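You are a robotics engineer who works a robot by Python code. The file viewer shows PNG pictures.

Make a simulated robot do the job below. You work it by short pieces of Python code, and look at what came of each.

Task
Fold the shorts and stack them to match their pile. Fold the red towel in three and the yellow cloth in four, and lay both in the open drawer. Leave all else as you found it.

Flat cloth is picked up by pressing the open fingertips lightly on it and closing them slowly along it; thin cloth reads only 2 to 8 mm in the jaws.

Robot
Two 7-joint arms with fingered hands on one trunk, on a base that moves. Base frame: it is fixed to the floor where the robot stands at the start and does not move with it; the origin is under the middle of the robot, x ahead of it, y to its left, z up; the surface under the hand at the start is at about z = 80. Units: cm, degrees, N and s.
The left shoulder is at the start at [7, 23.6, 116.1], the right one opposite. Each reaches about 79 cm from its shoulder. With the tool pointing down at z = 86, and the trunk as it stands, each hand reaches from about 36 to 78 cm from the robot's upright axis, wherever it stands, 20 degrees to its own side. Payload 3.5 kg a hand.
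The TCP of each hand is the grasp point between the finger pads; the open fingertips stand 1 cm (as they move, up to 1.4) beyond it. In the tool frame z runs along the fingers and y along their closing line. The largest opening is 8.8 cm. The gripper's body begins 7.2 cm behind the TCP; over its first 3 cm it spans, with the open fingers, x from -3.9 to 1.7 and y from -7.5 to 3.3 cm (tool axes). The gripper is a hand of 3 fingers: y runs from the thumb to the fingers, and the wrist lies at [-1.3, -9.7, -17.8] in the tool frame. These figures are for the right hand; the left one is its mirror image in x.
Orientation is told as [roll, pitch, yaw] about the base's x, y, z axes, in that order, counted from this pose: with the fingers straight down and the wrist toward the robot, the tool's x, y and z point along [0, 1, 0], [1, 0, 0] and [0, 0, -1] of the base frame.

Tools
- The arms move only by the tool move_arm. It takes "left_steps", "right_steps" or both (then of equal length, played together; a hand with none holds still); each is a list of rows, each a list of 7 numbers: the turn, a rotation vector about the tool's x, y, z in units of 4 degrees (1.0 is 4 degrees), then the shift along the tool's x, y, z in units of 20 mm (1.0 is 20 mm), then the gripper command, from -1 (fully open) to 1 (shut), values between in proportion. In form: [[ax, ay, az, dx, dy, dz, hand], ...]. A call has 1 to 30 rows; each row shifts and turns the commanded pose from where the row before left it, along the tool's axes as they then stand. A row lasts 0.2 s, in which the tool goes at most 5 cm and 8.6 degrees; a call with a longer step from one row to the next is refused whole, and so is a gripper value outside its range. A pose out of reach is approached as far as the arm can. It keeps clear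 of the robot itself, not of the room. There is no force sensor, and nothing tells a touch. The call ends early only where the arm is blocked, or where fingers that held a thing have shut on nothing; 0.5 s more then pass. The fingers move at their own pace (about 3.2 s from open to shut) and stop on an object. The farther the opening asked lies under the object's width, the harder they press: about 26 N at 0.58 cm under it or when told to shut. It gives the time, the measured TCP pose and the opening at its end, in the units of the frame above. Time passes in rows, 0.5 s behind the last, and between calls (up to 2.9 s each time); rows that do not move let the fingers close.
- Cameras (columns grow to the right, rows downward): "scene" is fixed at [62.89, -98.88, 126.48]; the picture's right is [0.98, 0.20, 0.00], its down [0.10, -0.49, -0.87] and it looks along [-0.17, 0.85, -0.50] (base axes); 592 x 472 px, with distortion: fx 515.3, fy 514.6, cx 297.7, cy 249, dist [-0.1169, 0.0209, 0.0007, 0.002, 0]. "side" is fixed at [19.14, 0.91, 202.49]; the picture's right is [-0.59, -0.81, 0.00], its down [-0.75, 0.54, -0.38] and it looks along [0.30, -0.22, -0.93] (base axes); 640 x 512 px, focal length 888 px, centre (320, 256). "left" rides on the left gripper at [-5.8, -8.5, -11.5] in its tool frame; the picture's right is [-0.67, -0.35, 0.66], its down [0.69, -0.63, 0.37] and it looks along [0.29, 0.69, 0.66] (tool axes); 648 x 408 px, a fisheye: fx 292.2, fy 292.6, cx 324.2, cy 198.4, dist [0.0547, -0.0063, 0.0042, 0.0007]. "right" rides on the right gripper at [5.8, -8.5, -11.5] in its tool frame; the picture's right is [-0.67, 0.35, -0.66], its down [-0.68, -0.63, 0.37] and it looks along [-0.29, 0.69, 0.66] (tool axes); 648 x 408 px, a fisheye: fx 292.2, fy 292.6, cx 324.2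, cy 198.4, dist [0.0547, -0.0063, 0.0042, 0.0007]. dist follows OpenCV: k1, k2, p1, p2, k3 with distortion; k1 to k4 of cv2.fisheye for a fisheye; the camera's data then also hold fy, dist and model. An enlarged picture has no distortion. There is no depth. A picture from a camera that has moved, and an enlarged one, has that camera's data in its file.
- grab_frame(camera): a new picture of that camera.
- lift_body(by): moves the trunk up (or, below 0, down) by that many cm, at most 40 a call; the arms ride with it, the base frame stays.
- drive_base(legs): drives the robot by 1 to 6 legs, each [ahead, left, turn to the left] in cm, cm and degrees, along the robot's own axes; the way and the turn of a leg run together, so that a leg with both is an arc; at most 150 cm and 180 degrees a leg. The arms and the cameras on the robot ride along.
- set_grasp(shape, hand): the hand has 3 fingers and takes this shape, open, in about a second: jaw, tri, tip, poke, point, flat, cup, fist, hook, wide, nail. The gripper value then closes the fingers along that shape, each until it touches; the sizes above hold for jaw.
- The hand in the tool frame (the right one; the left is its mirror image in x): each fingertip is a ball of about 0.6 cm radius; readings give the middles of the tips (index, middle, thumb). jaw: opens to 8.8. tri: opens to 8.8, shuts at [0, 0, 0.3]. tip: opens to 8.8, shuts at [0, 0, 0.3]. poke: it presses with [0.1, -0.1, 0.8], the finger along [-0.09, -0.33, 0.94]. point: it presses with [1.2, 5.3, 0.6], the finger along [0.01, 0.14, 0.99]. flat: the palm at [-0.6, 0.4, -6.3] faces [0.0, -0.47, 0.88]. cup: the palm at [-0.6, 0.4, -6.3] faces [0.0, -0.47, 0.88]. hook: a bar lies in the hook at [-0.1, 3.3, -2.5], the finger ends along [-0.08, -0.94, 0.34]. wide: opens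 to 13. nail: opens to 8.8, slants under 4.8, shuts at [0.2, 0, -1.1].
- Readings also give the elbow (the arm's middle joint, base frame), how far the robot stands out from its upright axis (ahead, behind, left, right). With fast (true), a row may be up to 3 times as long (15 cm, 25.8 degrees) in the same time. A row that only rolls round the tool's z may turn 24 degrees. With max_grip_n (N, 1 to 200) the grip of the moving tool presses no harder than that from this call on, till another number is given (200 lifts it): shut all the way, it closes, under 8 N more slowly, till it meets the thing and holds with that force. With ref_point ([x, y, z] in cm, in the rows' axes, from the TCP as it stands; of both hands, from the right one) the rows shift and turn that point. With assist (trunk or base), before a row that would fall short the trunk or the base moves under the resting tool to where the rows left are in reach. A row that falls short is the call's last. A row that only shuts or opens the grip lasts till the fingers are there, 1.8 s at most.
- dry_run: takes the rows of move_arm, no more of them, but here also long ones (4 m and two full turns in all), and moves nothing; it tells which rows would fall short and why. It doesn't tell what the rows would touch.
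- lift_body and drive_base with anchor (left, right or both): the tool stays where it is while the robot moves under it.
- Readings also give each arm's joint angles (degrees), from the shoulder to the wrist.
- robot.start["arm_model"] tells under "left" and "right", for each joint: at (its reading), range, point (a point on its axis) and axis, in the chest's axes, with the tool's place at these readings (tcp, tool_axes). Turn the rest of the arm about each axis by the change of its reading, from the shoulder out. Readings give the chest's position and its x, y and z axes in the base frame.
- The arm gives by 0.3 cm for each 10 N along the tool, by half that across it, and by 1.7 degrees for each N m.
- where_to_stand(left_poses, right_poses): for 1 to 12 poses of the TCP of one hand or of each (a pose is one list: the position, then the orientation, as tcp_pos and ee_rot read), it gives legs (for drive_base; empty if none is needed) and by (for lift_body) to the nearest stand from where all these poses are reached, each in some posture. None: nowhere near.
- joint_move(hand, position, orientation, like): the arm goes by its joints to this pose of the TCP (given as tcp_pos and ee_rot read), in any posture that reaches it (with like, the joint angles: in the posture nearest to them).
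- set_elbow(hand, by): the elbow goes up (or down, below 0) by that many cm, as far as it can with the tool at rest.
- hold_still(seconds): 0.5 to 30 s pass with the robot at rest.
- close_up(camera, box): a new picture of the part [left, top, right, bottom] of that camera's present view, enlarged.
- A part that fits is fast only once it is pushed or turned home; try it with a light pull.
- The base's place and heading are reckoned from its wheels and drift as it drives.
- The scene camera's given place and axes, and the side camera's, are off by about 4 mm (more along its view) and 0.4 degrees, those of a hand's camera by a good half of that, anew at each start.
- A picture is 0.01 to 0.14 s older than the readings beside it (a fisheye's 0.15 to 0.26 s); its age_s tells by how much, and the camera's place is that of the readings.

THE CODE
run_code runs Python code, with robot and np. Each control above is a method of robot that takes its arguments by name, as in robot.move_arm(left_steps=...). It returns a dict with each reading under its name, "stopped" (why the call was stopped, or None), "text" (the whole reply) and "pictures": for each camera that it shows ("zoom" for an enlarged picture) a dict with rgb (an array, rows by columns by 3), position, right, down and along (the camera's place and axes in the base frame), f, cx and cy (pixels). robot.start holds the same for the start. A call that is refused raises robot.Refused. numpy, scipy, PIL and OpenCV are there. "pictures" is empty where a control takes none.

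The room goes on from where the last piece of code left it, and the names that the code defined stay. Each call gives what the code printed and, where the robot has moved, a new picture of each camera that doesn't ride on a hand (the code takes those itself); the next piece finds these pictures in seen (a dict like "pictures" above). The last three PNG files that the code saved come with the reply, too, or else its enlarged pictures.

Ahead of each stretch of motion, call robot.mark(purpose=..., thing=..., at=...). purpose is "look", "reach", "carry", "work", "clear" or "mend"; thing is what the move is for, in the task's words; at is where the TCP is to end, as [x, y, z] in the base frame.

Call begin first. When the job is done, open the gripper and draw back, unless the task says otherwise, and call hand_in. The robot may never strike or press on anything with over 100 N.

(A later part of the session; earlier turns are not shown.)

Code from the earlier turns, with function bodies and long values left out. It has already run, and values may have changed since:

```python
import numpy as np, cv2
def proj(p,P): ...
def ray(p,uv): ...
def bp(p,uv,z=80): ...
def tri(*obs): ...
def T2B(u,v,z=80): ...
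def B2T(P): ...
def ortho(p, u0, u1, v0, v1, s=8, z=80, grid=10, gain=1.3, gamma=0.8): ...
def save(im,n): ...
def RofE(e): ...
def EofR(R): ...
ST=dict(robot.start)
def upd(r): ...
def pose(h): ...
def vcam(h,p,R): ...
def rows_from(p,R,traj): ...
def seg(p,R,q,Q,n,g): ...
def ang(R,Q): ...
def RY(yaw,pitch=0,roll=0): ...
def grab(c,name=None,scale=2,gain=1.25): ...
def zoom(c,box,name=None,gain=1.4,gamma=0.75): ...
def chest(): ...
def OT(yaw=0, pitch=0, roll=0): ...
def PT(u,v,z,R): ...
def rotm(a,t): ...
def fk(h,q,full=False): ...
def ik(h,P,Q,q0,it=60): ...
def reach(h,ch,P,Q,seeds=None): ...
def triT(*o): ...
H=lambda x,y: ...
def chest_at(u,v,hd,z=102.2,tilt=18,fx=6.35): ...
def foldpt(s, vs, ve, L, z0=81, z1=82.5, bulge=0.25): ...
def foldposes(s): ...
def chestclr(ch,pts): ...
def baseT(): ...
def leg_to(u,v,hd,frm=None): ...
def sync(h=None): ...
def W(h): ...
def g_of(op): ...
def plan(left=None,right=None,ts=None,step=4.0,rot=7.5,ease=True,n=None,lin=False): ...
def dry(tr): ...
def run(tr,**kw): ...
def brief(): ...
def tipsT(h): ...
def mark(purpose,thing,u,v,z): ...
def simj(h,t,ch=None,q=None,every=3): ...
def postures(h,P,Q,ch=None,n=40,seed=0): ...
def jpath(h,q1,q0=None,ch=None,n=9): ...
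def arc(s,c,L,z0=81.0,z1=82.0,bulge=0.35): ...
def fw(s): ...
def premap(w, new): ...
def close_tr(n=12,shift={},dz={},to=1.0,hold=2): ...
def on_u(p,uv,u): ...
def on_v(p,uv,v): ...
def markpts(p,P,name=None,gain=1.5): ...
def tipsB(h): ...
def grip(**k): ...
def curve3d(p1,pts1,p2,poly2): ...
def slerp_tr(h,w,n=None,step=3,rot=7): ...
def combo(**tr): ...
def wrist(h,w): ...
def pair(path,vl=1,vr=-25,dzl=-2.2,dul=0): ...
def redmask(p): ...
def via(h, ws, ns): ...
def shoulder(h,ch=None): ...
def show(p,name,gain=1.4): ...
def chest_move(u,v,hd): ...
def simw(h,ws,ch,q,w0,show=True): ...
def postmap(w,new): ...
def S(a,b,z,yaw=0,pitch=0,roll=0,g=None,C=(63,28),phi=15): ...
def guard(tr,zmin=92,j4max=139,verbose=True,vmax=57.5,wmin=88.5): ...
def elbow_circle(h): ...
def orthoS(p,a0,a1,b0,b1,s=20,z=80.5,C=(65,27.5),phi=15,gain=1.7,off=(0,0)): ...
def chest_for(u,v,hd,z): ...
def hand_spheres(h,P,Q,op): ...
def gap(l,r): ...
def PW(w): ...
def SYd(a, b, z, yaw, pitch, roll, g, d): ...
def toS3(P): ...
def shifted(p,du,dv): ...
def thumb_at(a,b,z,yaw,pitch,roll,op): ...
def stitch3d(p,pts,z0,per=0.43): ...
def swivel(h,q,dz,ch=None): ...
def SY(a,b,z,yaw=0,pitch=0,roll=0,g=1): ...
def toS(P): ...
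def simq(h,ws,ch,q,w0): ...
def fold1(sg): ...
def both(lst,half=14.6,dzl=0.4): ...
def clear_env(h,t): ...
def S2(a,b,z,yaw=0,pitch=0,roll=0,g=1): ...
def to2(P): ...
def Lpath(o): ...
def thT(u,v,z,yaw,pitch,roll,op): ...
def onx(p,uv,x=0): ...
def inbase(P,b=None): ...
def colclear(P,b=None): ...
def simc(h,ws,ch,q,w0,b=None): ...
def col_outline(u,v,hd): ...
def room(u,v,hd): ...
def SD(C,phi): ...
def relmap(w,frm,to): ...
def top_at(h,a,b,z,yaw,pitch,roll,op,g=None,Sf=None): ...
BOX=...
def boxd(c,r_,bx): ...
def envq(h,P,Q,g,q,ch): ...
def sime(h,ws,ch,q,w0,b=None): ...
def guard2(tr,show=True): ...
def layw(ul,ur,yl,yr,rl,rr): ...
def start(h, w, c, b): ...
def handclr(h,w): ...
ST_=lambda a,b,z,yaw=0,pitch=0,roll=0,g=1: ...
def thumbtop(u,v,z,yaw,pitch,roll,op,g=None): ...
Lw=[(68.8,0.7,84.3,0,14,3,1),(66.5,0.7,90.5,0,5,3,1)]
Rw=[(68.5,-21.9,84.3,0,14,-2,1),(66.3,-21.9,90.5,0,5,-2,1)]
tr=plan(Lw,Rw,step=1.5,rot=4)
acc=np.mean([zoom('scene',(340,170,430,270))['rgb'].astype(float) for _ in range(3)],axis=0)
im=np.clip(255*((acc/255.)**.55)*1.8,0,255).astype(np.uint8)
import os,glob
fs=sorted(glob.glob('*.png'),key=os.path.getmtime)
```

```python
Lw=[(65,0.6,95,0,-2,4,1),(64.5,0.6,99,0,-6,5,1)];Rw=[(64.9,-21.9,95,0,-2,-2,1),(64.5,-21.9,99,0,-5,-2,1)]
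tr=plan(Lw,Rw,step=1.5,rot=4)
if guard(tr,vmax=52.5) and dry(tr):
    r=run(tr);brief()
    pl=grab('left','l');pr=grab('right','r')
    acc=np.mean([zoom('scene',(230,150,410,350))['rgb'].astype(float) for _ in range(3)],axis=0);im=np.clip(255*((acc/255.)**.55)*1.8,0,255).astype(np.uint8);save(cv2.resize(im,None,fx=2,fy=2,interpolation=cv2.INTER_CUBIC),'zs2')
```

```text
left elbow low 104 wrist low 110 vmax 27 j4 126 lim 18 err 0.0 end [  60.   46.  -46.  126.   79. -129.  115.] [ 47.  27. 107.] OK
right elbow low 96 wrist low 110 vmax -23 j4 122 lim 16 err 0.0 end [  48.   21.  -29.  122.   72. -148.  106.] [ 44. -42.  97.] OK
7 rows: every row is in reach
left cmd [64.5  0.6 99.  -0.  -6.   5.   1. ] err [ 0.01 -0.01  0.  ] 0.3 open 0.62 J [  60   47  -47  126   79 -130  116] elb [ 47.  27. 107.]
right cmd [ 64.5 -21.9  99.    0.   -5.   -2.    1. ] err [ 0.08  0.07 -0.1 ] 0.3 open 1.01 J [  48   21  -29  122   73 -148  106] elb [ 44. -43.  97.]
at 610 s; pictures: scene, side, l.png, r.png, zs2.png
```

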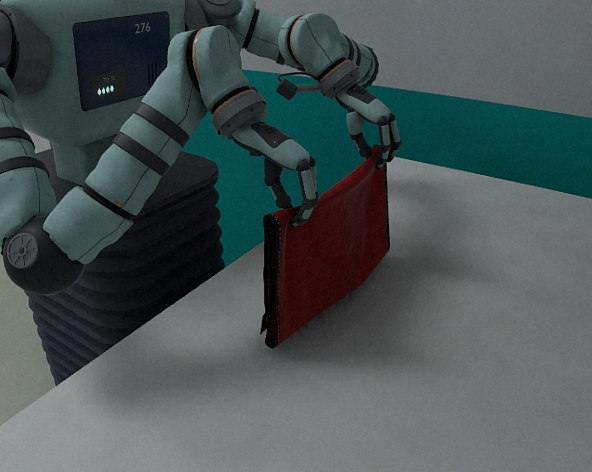

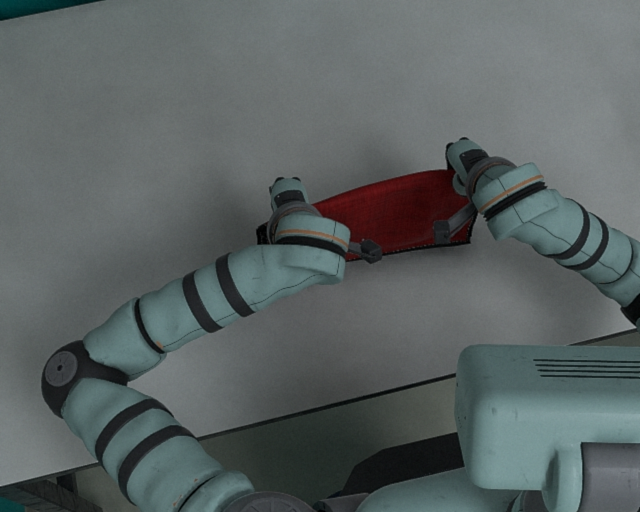

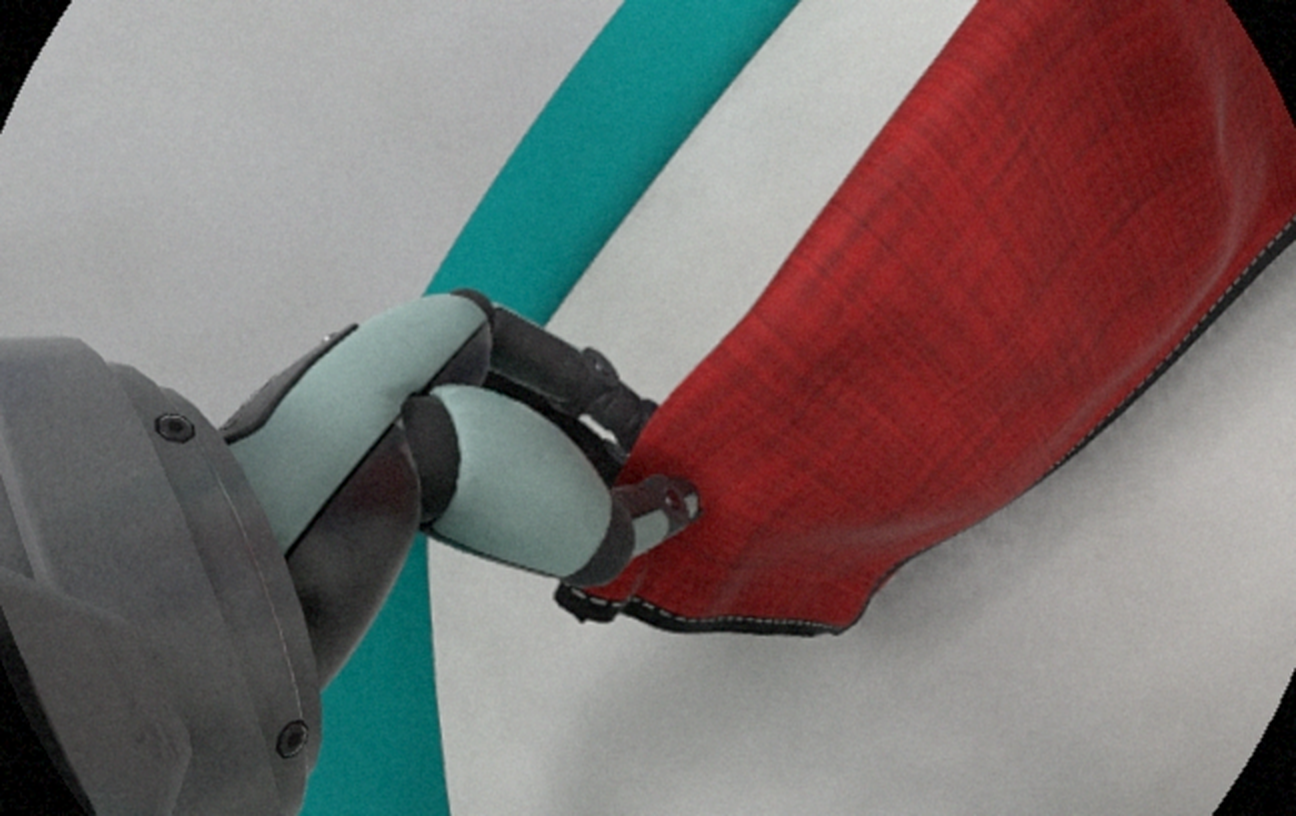

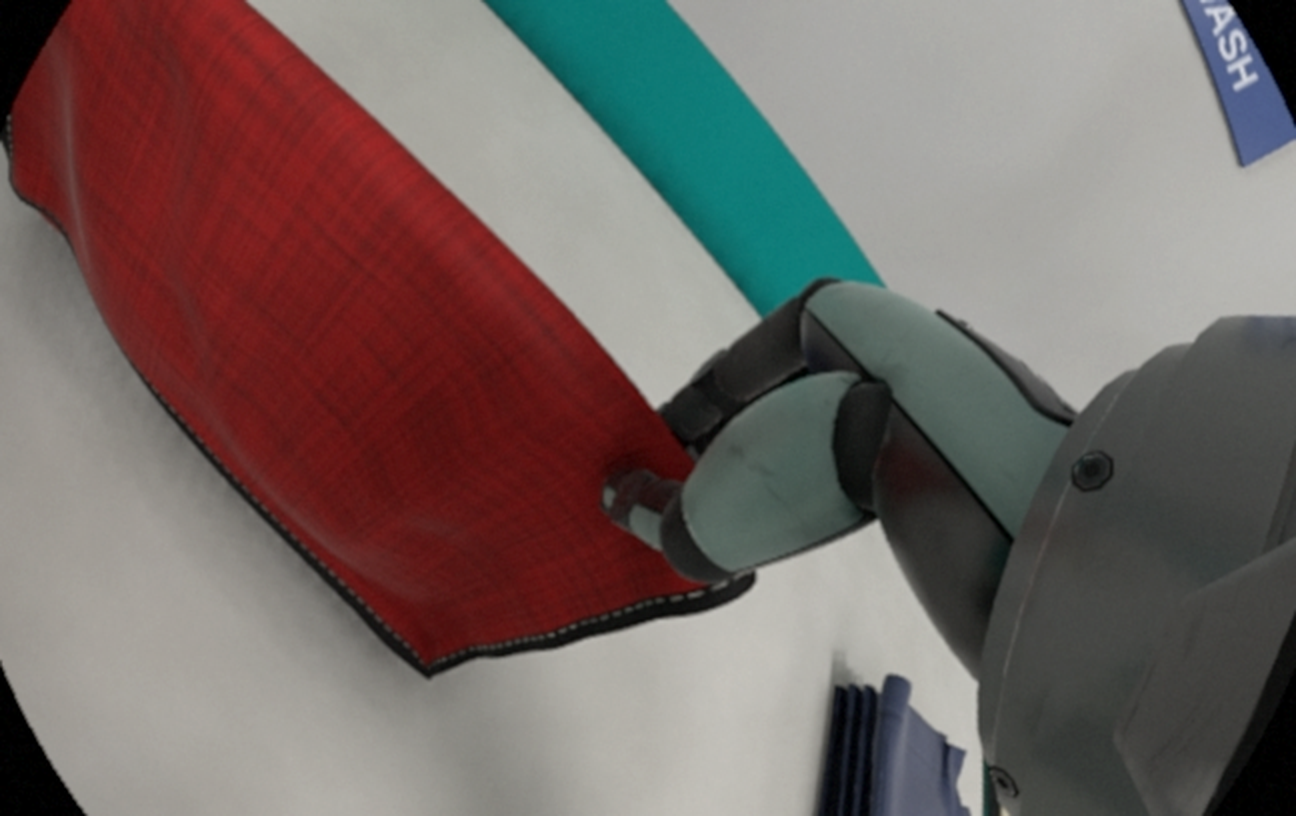

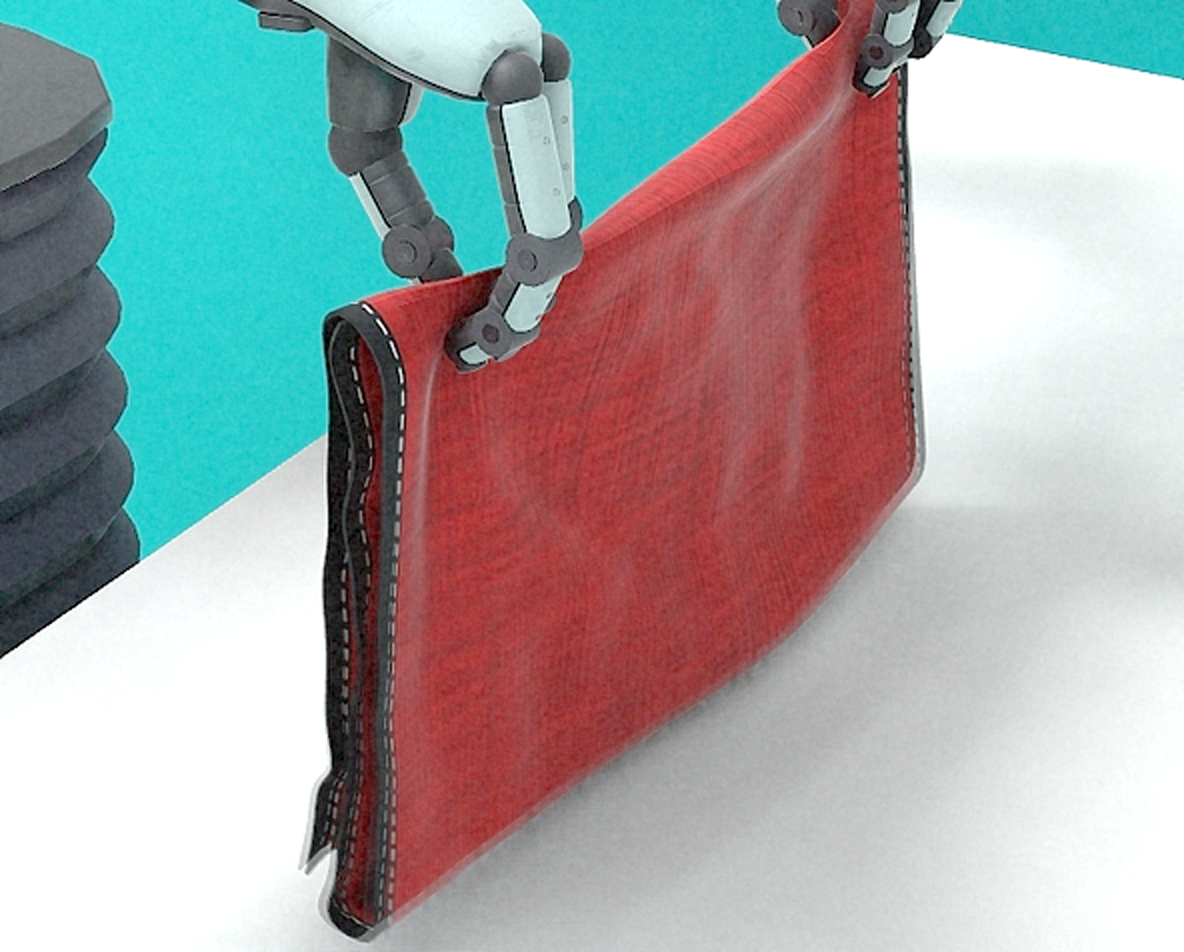

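```python
ps=grab('scene')
for uv,v in (((272,348),-26),((389,247),5)):
    d=ray(ps,np.array(uv,float))[0];o=np.array(ps['position']);ts=np.linspace(40,140,1001);X=np.array([B2T(o+d*t) for t in ts]);print(X[np.abs(X[:,1]-v).argmin()].round(1))
def layw2(zt=83.5):
    pth=[(-57.3,95,-5,-5),(-57.3,zt,-6,-5),(-64,77,-12,-5),(-72.5,69,-18,-6)]
    return [(38.3,v,z,-90,p,9,1) for v,z,p,_ in pth],[(15.8,v,z,-94,p,-4,1) for v,z,_,p in pth]
wl,wr=layw2();print([round(gap(PW(a),PW(c)),1) for a,c in zip(wl,wr)])
qL=np.array(ST['left_joint angles']);qR=np.array(ST['right_joint angles']);qR8=swivel('right',qR,8);print(qR8.round())
for u,v,hd in ((14,-10,-84),(14,-13,-80),(12,-14,-78),(10,-15,-74),(13,-12,-78)):
    b=np.array([u,v,hd],float);c=chest_move(*b)
    a,qa=sime('left',wl,c,qL,postmap(W('left'),b),b);bb,qb=sime('right',wr,c,qR,postmap(W('right'),b),b);b8,q8=sime('right',wr,c,qR8,postmap(W('right'),b),b)
    print((u,v,hd),room(u,v,hd),a,[x[0][3] for x in qa],[x[1] for x in qa],'\n   ',bb,[x[0][3] for x in qb],[x[0][5] for x in qb],b8['lim'])
```

```text
[ 63.4 -26.   80.6]
[66.2  5.  82.2]
[2.2, 2.2, 2.6, 3.1]
[  60.   38.  -45.  122.   79. -133.  116.]
(14, -10, -84) (5.7, 25.6) {'e': 0.0, 'lim': 19, 'j6': 37, 'col': 16, 'table': 2.1, 'lw': 3.2, 'floor': 3.9} [123, 114, 92, 47] [[60, -31, 106], [59, -28, 101], [55, -30, 98], [46, -35, 97]] 
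    {'e': 0.0, 'lim': 8, 'j6': 50, 'col': 13, 'lw': 7.4, 'front': 2.9, 'floor': 3.6} [111, 102, 80, 20] [-156, -123, -96, -50] 17
(14, -13, -80) (5.3, 21.6) {'e': 0.0, 'lim': 18, 'j6': 41, 'col': 16, 'table': 2.1, 'lw': 3.2, 'floor': 3.9} [126, 117, 95, 53] [[61, -32, 105], [59, -28, 100], [56, -30, 98], [48, -35, 97]] 
    {'e': 0.0, 'lim': 2, 'j6': 70, 'col': 6, 'lw': 7.4, 'front': 2.9, 'floor': 3.6} [119, 111, 90, 52] [-161, -132, -105, -70] 6
(12, -14, -78) (7.0, 20.5) {'e': 0.0, 'lim': 18, 'j6': 38, 'col': 15, 'table': 2.1, 'lw': 3.2, 'floor': 3.9} [126, 117, 95, 54] [[60, -30, 105], [58, -27, 100], [55, -29, 98], [46, -34, 96]] 
    {'e': 0.0, 'lim': 2, 'j6': 74, 'col': 4, 'lw': 7.4, 'front': 2.9, 'floor': 3.6} [119, 110, 91, 54] [-162, -135, -109, -74] 2
(10, -15, -74) (8.7, 18.9) {'e': 0.0, 'lim': 18, 'j6': 34, 'col': 15, 'table': 2.1, 'lw': 3.2, 'floor': 3.9} [125, 116, 93, 50] [[58, -28, 105], [57, -25, 100], [53, -28, 97], [44, -33, 96]] 
    {'e': 0.1, 'lim': 2, 'j6': 72, 'col': 15, 'lw': 7.4, 'front': 2.9, 'floor': 3.6} [122, 113, 94, 59] [-122, -121, -100, -72] 2
(13, -12, -78) (6.0, 22.2) {'e': 0.0, 'lim': 19, 'j6': 34, 'col': 15, 'table': 2.1, 'lw': 3.2, 'floor': 3.9} [122, 113, 90, 44] [[60, -30, 105], [58, -27, 100], [55, -29, 98], [45, -34, 97]] 
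    {'e': 0.0, 'lim': 2, 'j6': 69, 'col': 6, 'lw': 7.4, 'front': 2.9, 'floor': 3.6} [118, 109, 89, 49] [-162, -132, -105, -69] 7
at 611 s; pictures: none, as the robot has not moved
```

```python
new=np.array([14,-11,-83.])
r=upd(robot.set_elbow(hand='right',by=10));print(r['stopped'])
Lw=[premap((37.8,-60,101.3,-90,-5,8,1),new)];Rw=[premap((15.3,-60,101.3,-93,-5,-4,1),new)];print(np.round(Lw,1),np.round(Rw,1))
tr=plan(Lw,Rw,step=1.8,rot=4)
print(min(gap(a,b) for a,b in zip(tr['left'],tr['right'])),[room(*(baseT()*(1-t)+new*t)) for t in np.linspace(0,1,7)])
if guard(tr,vmax=52.5) and dry(tr):
    r=run(tr);brief()
    r=upd(robot.drive_base(legs=[leg_to(*new)]));print(r['stopped'],baseT());sync();brief()
    pl=grab('left','l');pr=grab('right','r')
    save(np.hstack([ortho(pl,0,56,-108,-44,s=11,z=66,grid=5,gain=1.5),ortho(pr,0,56,-108,-44,s=11,z=66,grid=5,gain=1.5)]),'o')
```

```text
None
[[ 68.3   4.9 101.3  -7.4  -5.    8.    1. ]] [[ 65.4 -17.4 101.3 -10.4  -5.   -4.    1. ]]
2.5033520707645085 [(11.9, 16.2), (8.5, 14.7), (5.9, 14.3), (4.2, 15.1), (3.5, 17.0), (4.0, 20.1), (5.6, 24.3)]
left elbow low 107 wrist low 116 vmax 30 j4 125 lim 19 err 0.0 end [  59.   52.  -39.  120.   78. -116.   90.] [ 46.  30. 108.] OK
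right elbow low 108 wrist low 116 vmax -15 j4 122 lim 20 err 0.0 end [  77.   33.  -58.  112.   94. -144.  143.] [ 52. -43. 112.] OK
5 rows: every row is in reach
left cmd [ 68.3   4.9 101.3  -7.4  -5.    8.    1. ] err [0.07 0.06 0.03] 0.4 open 0.62 J [  59   53  -38  120   78 -116   91] elb [ 45.  30. 109.]
right cmd [ 65.4 -17.4 101.3 -10.4  -5.   -4.    1. ] err [ 0.03  0.06 -0.04] 0.3 open 1.01 J [  78   34  -59  113   95 -143  143] elb [ 52. -43. 112.]
None [ 14.11 -11.28 -82.3 ]
left cmd [ 38.8 -59.7 101.3 -89.   -5.    8.    1. ] err [0. 0. 0.] 0.0 open 0.59 J [  59   53  -39  120   78 -116   91] elb [ 60. -33. 109.]
right cmd [ 16.3 -60.2 101.2 -92.2  -5.   -4.1   1. ] err [0. 0. 0.] 0.0 open 1.01 J [  79   33  -59  113   95 -143  144] elb [-11. -50. 112.]
at 618 s; pictures: scene, side, l.png, r.png, o.png
```

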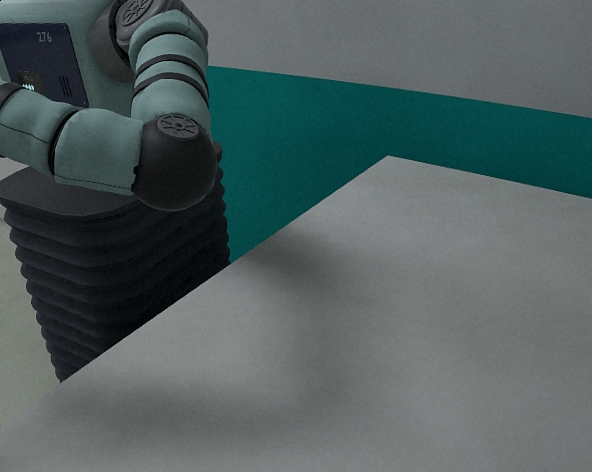

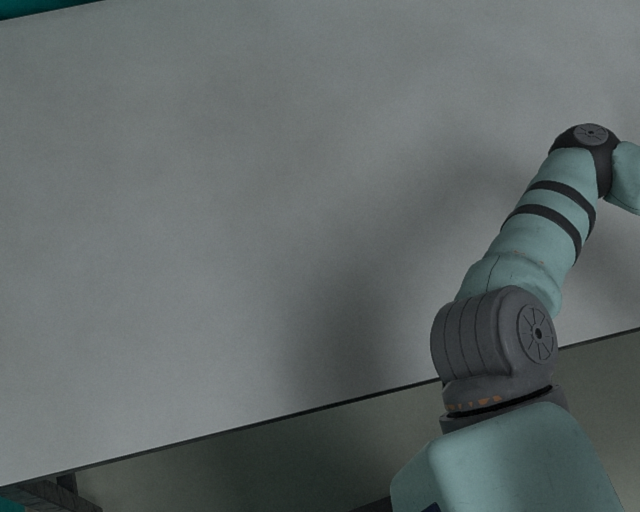

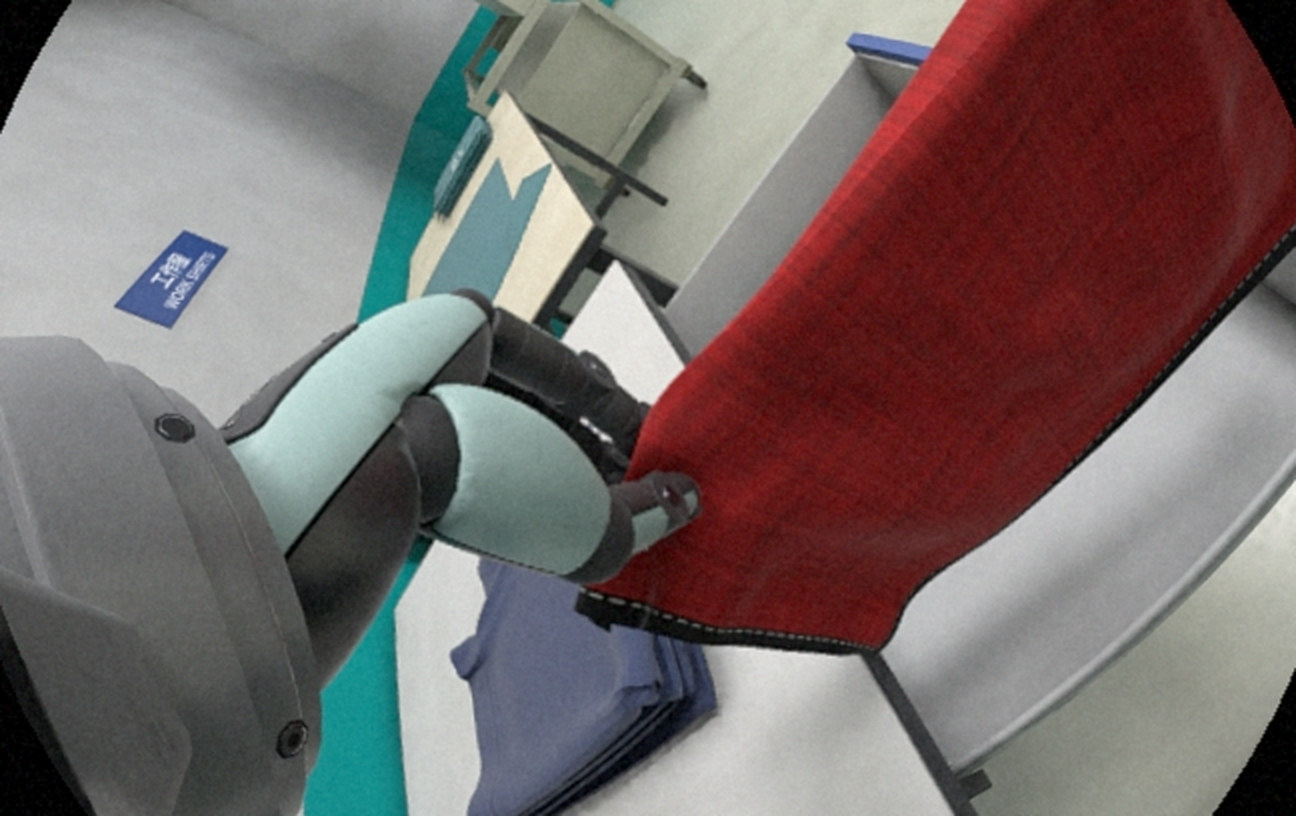

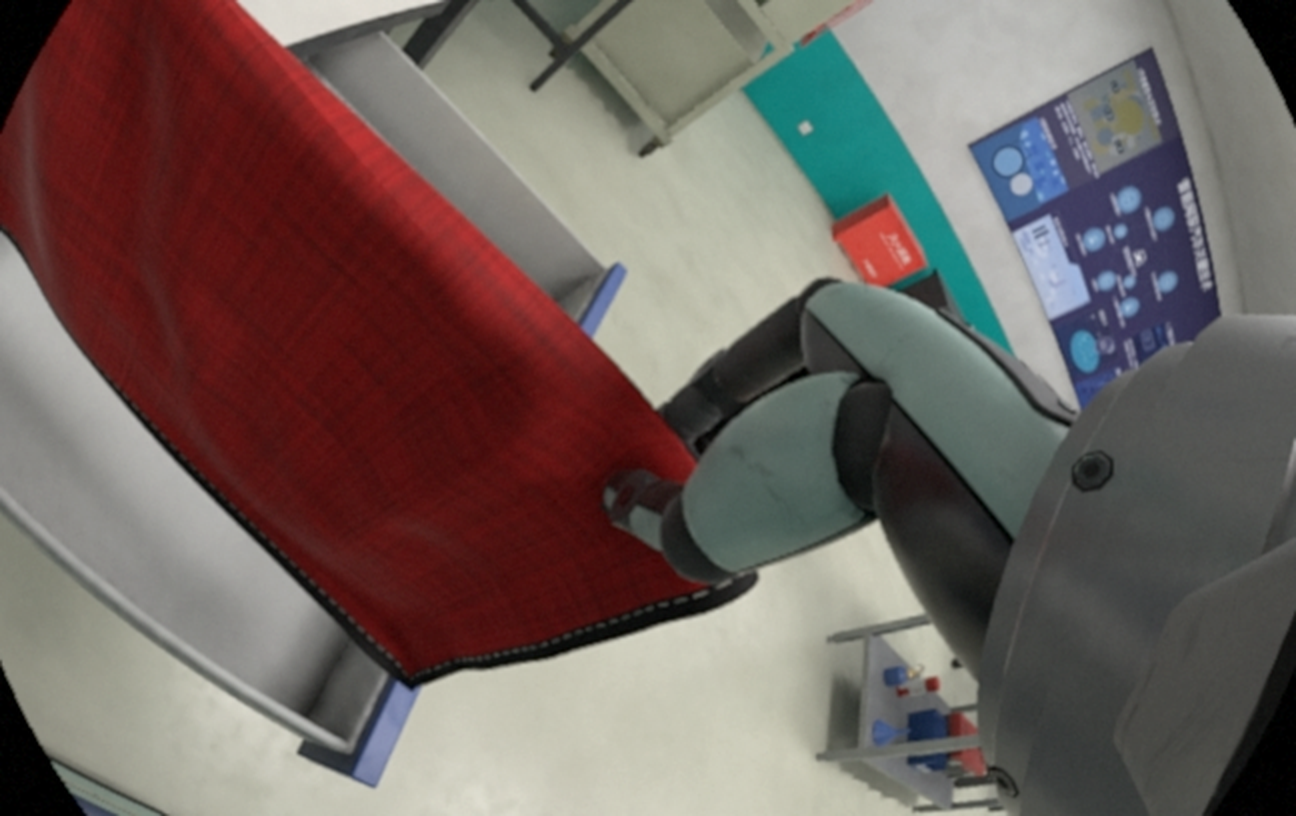

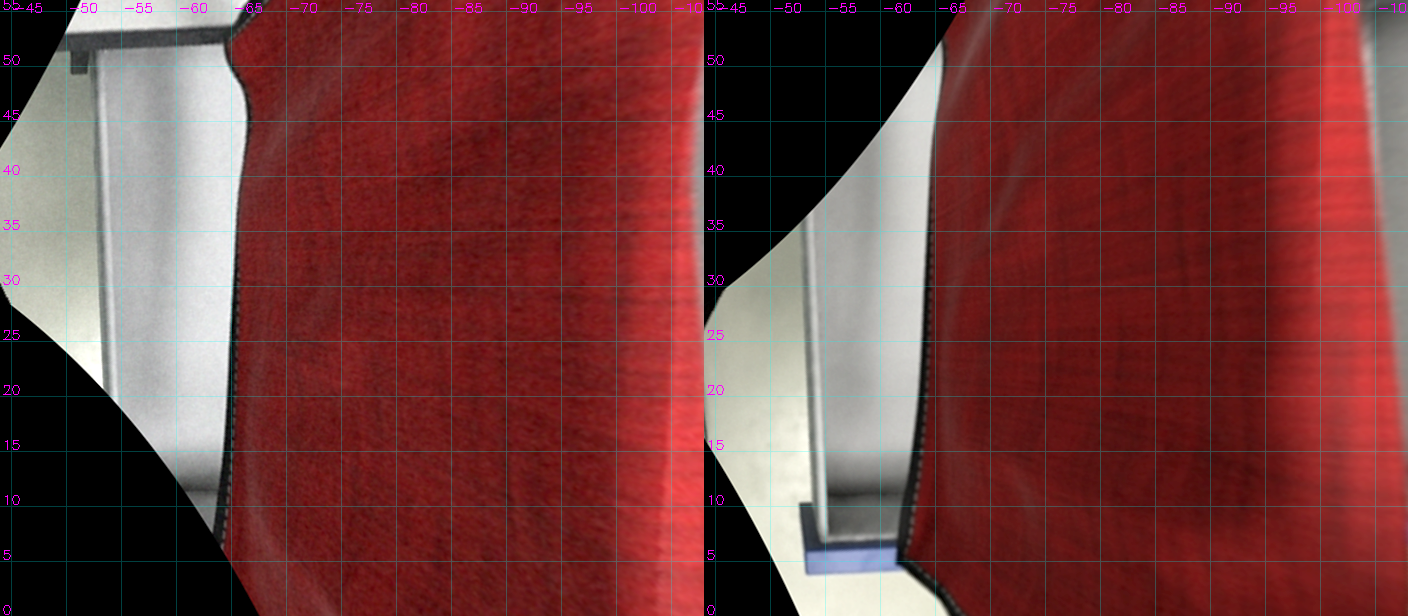

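```python
def b2(p,pts,z): return np.array([B2T(x)[:2] for x in bp(p,np.array(pts,float)/2-.25,z)]).round(1)
print('table edge',b2(pl,[(957,812),(862,657),(688,365),(620,261)],80.1),b2(pr,[(285,47),(440,1)],80.1))
print('left wall inner top',b2(pl,[(1290,455),(1100,663),(958,765)],75.6),b2(pr,[(5,492),(200,655),(350,741)],75.6))
print('panel',b2(pr,[(352,777),(377,787),(415,688),(627,268),(614,263)],77),b2(pl,[(856,33),(847,45)],77))
print('right wall top',b2(pl,[(857,55),(665,308)],75.6),b2(pr,[(385,33),(605,273)],75.6))
print('front floor',b2(pr,[(305,712),(345,645)],66),b2(pl,[(1262,290),(1294,310)],66))
print('towel corners',b2(pr,[(413,686)],85.5),b2(pl,[(878,651)],86.5), triT((pl,H(585,597)),(pl,H(585,597)))if 0 else '')
```

```text
table edge [[  45.9  -50.1]
 [  46.6  -60.3]
 [  47.6  -90.3]
 [  48.7 -114.1]] [[  47.2  -87.1]
 [  48.3 -111.3]]
left wall inner top [[ 22.2 -53.8]
 [ 36.6 -52.7]
 [ 46.6 -52.5]] [[ 33.6 -53.3]
 [ 20.3 -53.8]
 [ 10.6 -54.5]]
panel [[  10.   -52.7]
 [   8.4  -52.9]
 [   9.   -59.2]
 [  11.2 -108.2]
 [  12.9 -106.8]] [[  11.  -108. ]
 [  12.8 -107.9]]
right wall top [[  12.9 -107.3]
 [  48.9 -106.4]] [[  49.  -105.7]
 [  12.6 -106.2]]
front floor [[ 11.2 -55.5]
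 [ 11.2 -61.5]] [[ 11.9 -63.4]
 [ 11.7 -60.6]]
towel corners [[ 12.7 -57.2]] [[ 42.6 -58. ]]
at 618 s; pictures: none, as the robot has not moved
```

```python
DA=np.radians(2.6);DR=np.array([[np.cos(DA),-np.sin(DA)],[np.sin(DA),np.cos(DA)]]);D0=np.array([10,-52.7]);D1=np.array([11.25,-54.4])
def DW(u,v,z,yaw=0,pitch=0,roll=0,g=1): p=DR@(np.array([u,v])-D0)+D1;return (p[0],p[1],z,yaw+2.6,pitch,roll,g)
def toD(c): c=np.atleast_2d(np.array(c,float)).copy();c[:,:2]=(c[:,:2]-D1)@DR+D0;return c
BOX['table']=((44.5,-117,77),(119,53.5,80.1))
def boxd(c,r_,bx):
    c=toD(c);lo,hi=np.array(bx[0]),np.array(bx[1]);return float((np.linalg.norm(np.maximum(np.maximum(lo-c,c-hi),0),axis=1)-r_).min())
def orthoD(p,u0,u1,v0,v1,s=14,z=66,gain=1.4):
    C=DR@(-D0)+D1;return orthoS(p,u0,u1,v0,v1,s=s,z=z,C=C,phi=2.6,gain=gain)
print(toD([W('left')[:3],W('right')[:3]]).round(1))
Lw=[DW(38.5,-58.2,96,-90,-5,8),DW(38.5,-57.6,90.5,-90,-5,8),DW(38.5,-56.2,85.3,-90,-5,8)];Rw=[DW(16.0,-58.2,96,-93,-5,-4),DW(16,-57.6,90.5,-93,-5,-4),DW(16,-56.2,85.3,-93,-5,-4)]
L3=[DW(38.5,-57.3,83.4,-90,-6,8),DW(38.5,-60.3,81.2,-90,-8,8),DW(38.5,-65.5,76.8,-90,-12,8),DW(38.5,-70,72.4,-90,-16,8),DW(38.5,-73,68.8,-90,-19,8)]
R3=[DW(16,-57.3,83.4,-93,-5,-4),DW(16,-60.3,81.2,-93,-5,-4),DW(16,-65.5,76.8,-93,-6,-4),DW(16,-70,72.4,-93,-8,-4),DW(16,-73,68.8,-93,-10,-4)]
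print(sime('left',Lw+L3,chest(),ST['left_joint angles'],W('left')));print(sime('right',Rw+R3,chest(),ST['right_joint angles'],W('right')))
print([round(gap(PW(a),PW(c)),1) for a,c in zip(Lw+L3,Rw+R3)])
tr=plan(Lw,Rw,step=1.8,rot=4);print(guard2(tr),dry(tr))
```

```text
[[ 37.3 -59.3 101.3]
 [ 14.8 -58.7 101.2]]
({'e': 0.0, 'lim': 23, 'j6': 34, 'col': 16, 'table': 2.1, 'lw': 3.0, 'floor': 3.7}, [([51, 52, -40, 121, 68, -110, 89], [61, -31, 106]), ([45, 51, -44, 120, 57, -102, 87], [60, -29, 103]), ([39, 50, -47, 118, 46, -95, 86], [60, -27, 101]), ([39, 48, -49, 114, 41, -90, 84], [60, -27, 100]), ([40, 45, -51, 105, 35, -82, 81], [58, -28, 99]), ([43, 39, -55, 88, 23, -66, 79], [55, -30, 98]), ([46, 30, -57, 67, 10, -50, 80], [51, -33, 97]), ([50, 21, -58, 44, -5, -34, 86], [46, -35, 97])])
({'e': 0.0, 'lim': 11, 'j6': 43, 'col': 99, 'lw': 6.2, 'front': 2.6, 'floor': 3.5}, [([71, 29, -60, 111, 81, -137, 136], [-11, -49, 108]), ([65, 28, -64, 109, 69, -129, 133], [-11, -48, 105]), ([61, 27, -70, 107, 60, -123, 132], [-11, -46, 102]), ([61, 27, -72, 103, 56, -117, 129], [-11, -46, 102]), ([62, 26, -73, 94, 51, -106, 123], [-11, -47, 102]), ([64, 22, -77, 76, 43, -87, 115], [-8, -47, 102]), ([65, 13, -81, 53, 36, -69, 108], [-4, -46, 102]), ([66, -5, -85, 13, 32, -43, 97], [5, -42, 101])])
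[2.5, 2.5, 2.5, 2.5, 2.6, 2.8, 2.9, 3.0]
left e 0.0 lim 23 {'table': 7.9} [ 39.  50. -47. 118.  46. -95.  86.] OK
right e 0.0 lim 22 {} [  61.   27.  -70.  107.   60. -123.  132.] OK
11 rows: every row is in reach
True True
at 618 s; pictures: scene, side
```

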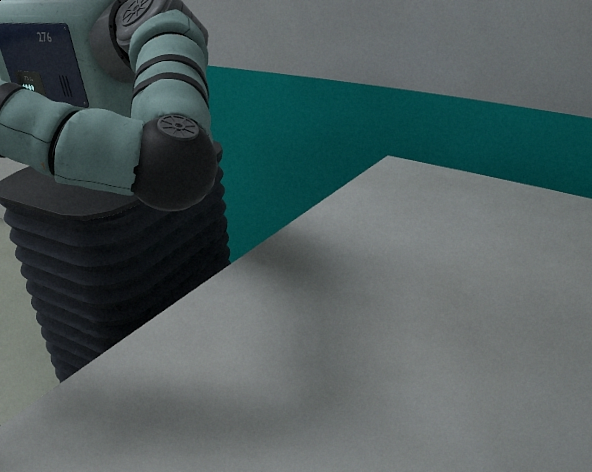

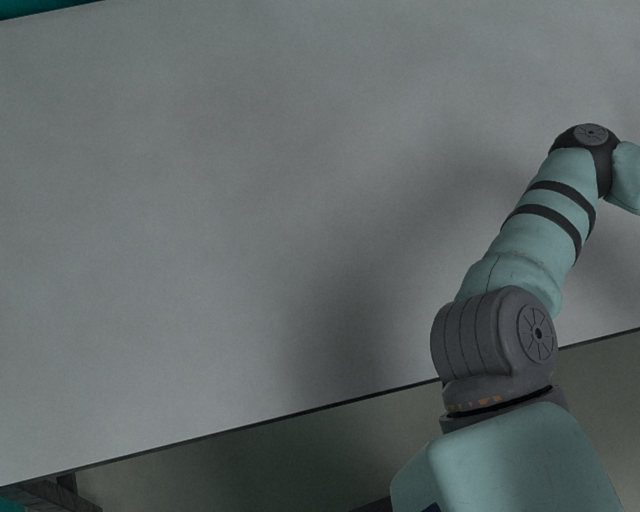

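```python
r=upd(robot.lift_body(by=-3));print(r['stopped']);sync();brief()
a,qa=sime('left',Lw+L3,chest(),ST['left_joint angles'],W('left'));b_,qb=sime('right',Rw+R3,chest(),ST['right_joint angles'],W('right'));print(a,qa[-1],b_,qb[-1])
tr=plan(Lw,Rw,step=1.6,rot=4)
if guard2(tr) and dry(tr):
    r=run(tr);brief()
    pl=grab('left','l');pr=grab('right','r')
    save(np.hstack([orthoD(pl,4,52,-84,-46,z=67.5),orthoD(pr,4,52,-84,-46,z=67.5)]),'o')
```

```text
None
left cmd [ 38.8 -59.6  98.4 -88.9  -5.1   8.1   1. ] err [0. 0. 0.] 0.0 open 0.59 J [  68   61  -49  124   80 -108   96] elb [ 62. -34. 110.]
right cmd [ 16.3 -60.   98.3 -92.2  -5.1  -4.1   1. ] err [0. 0. 0.] 0.0 open 1.01 J [ 106   42  -86  116   95 -112  144] elb [-11. -51. 122.]
{'e': 0.0, 'lim': 19, 'j6': 45, 'col': 19, 'table': 1.8, 'lw': 3.0, 'floor': 3.7} ([53, 30, -66, 59, 6, -45, 90], [50, -36, 95]) {'e': 0.0, 'lim': 22, 'j6': 59, 'col': 99, 'lw': 6.2, 'front': 2.6, 'floor': 3.5} ([76, 11, -100, 45, 45, -59, 115], [-1, -48, 101])
left e 0.0 lim 19 {'table': 7.9} [ 51.  58. -56. 124.  54. -97.  96.] OK
right e 0.0 lim 22 {} [  91.   33.  -95.  112.   75. -109.  150.] OK
10 rows: every row is in reach
left cmd [ 39.9 -56.6  85.3 -87.4  -5.    8.    1. ] err [-0.1  -0.07 -0.1 ] 0.2 open 0.59 J [ 51  58 -56 124  54 -97  96] elb [ 62. -30. 103.]
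right cmd [ 17.4 -57.6  85.3 -90.4  -5.   -4.    1. ] err [-0.02 -0.09 -0.12] 0.3 open 1.01 J [  92   32  -95  113   76 -109  150] elb [ -9. -52. 113.]
at 622 s; pictures: scene, side, l.png, r.png, o.png
```

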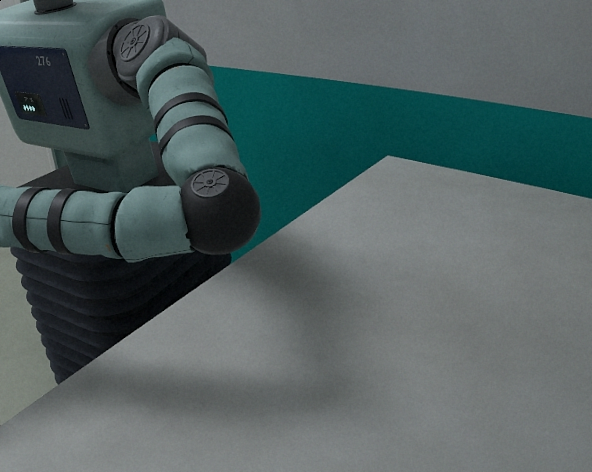

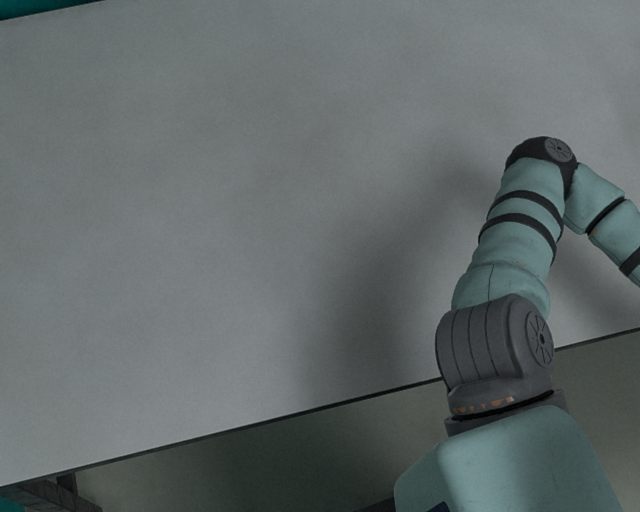

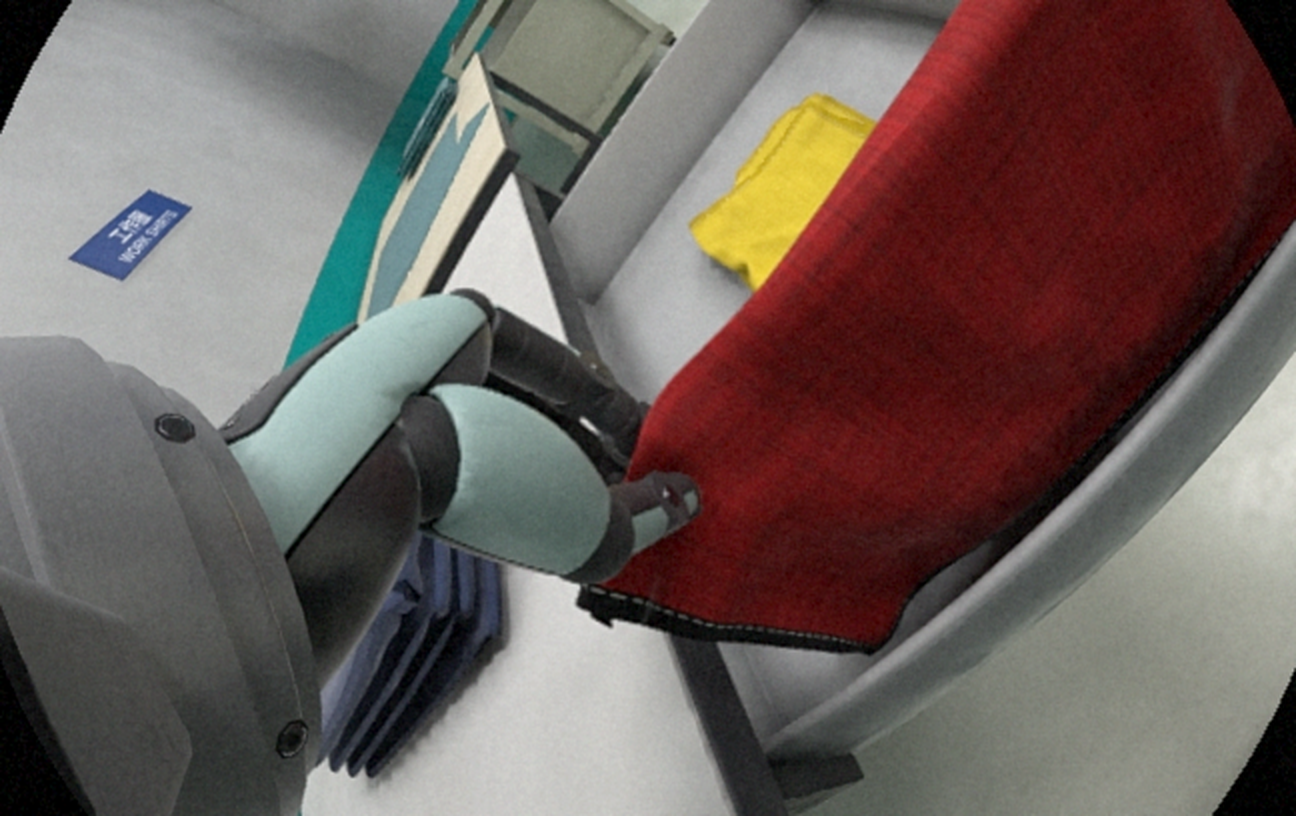

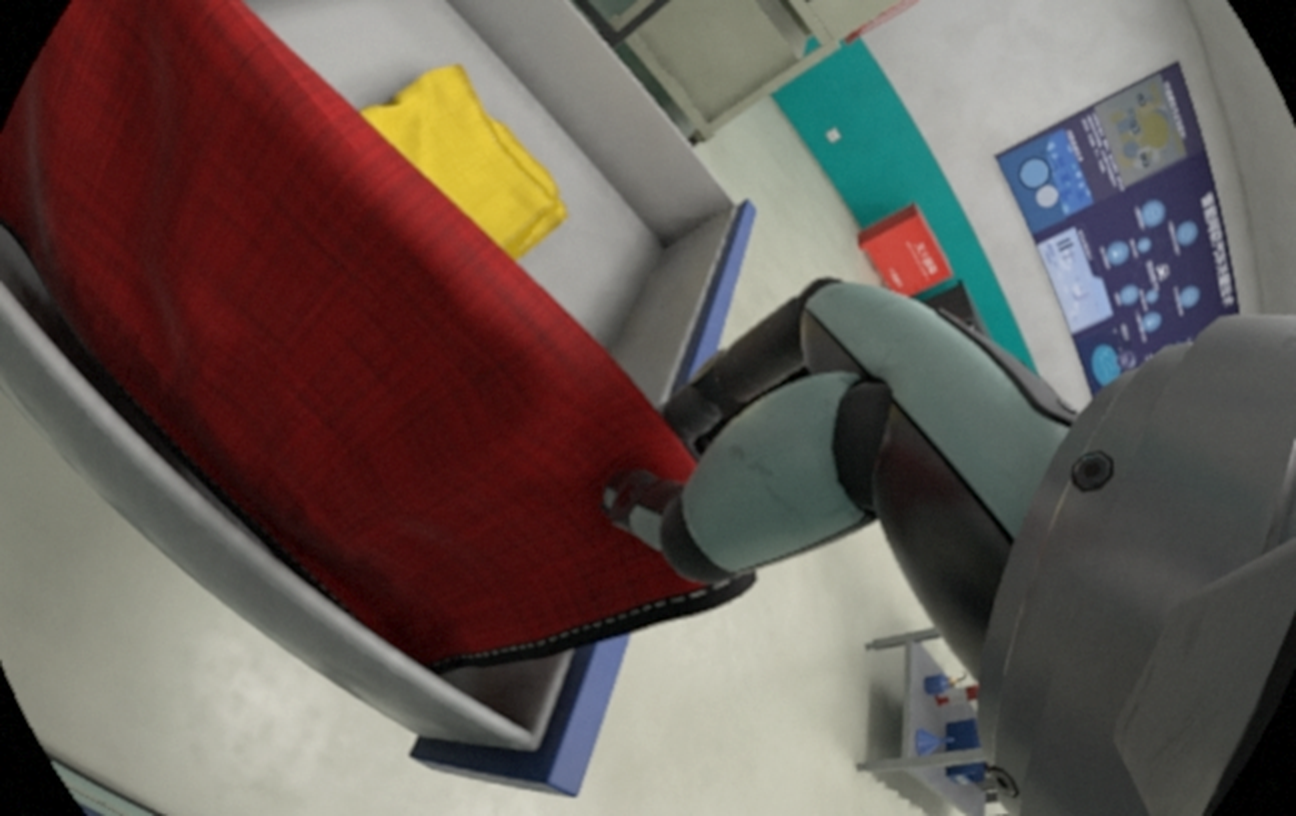

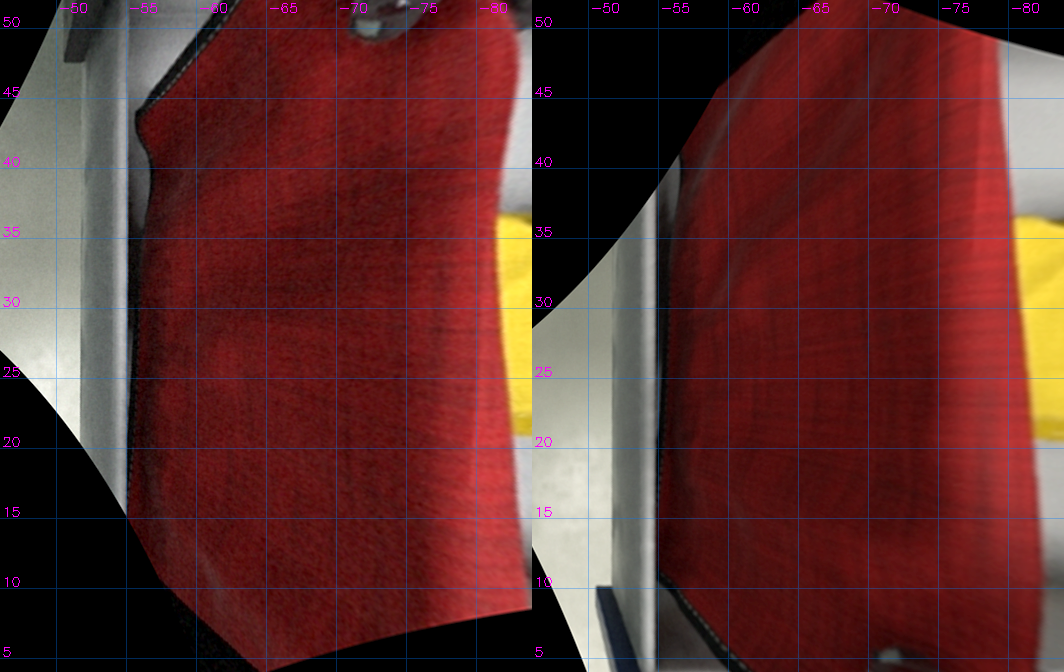

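```python
tr=plan(L3[:4],R3[:4],step=1.5,rot=4)
print(min(gap(a,b) for a,b in zip(tr['left'],tr['right'])))
if guard2(tr) and dry(tr):
    r=run(tr);brief()
    pl=grab('left','l');pr=grab('right','r')
    save(np.hstack([orthoD(pl,4,52,-84,-46,z=67),orthoD(pr,4,52,-84,-46,z=67)]),'o')
```

```text
2.5104437285030476
left e 0.0 lim 21 {'table': 2.9, 'lw': 4.8, 'floor': 7.2} [ 52.  38. -64.  77.  17. -57.  87.] OK
right e 0.0 lim 23 {'lw': 7.4, 'front': 4.2, 'floor': 7.0} [ 79.  19. -99.  65.  50. -72. 122.] OK
14 rows: every row is in reach
left cmd [ 40.5 -70.4  72.4 -87.4 -16.    8.    1. ] err [-0.1  -0.04 -0.14] 0.3 open 0.59 J [ 52  38 -64  78  18 -58  87] elb [ 54. -34.  97.]
right cmd [ 18.  -71.4  72.4 -90.4  -8.   -4.    1. ] err [-0.11 -0.06 -0.15] 0.3 open 1.01 J [ 79  20 -99  66  50 -72 122] elb [ -5. -50. 104.]
at 626 s; pictures: scene, side, l.png, r.png, o.png
```

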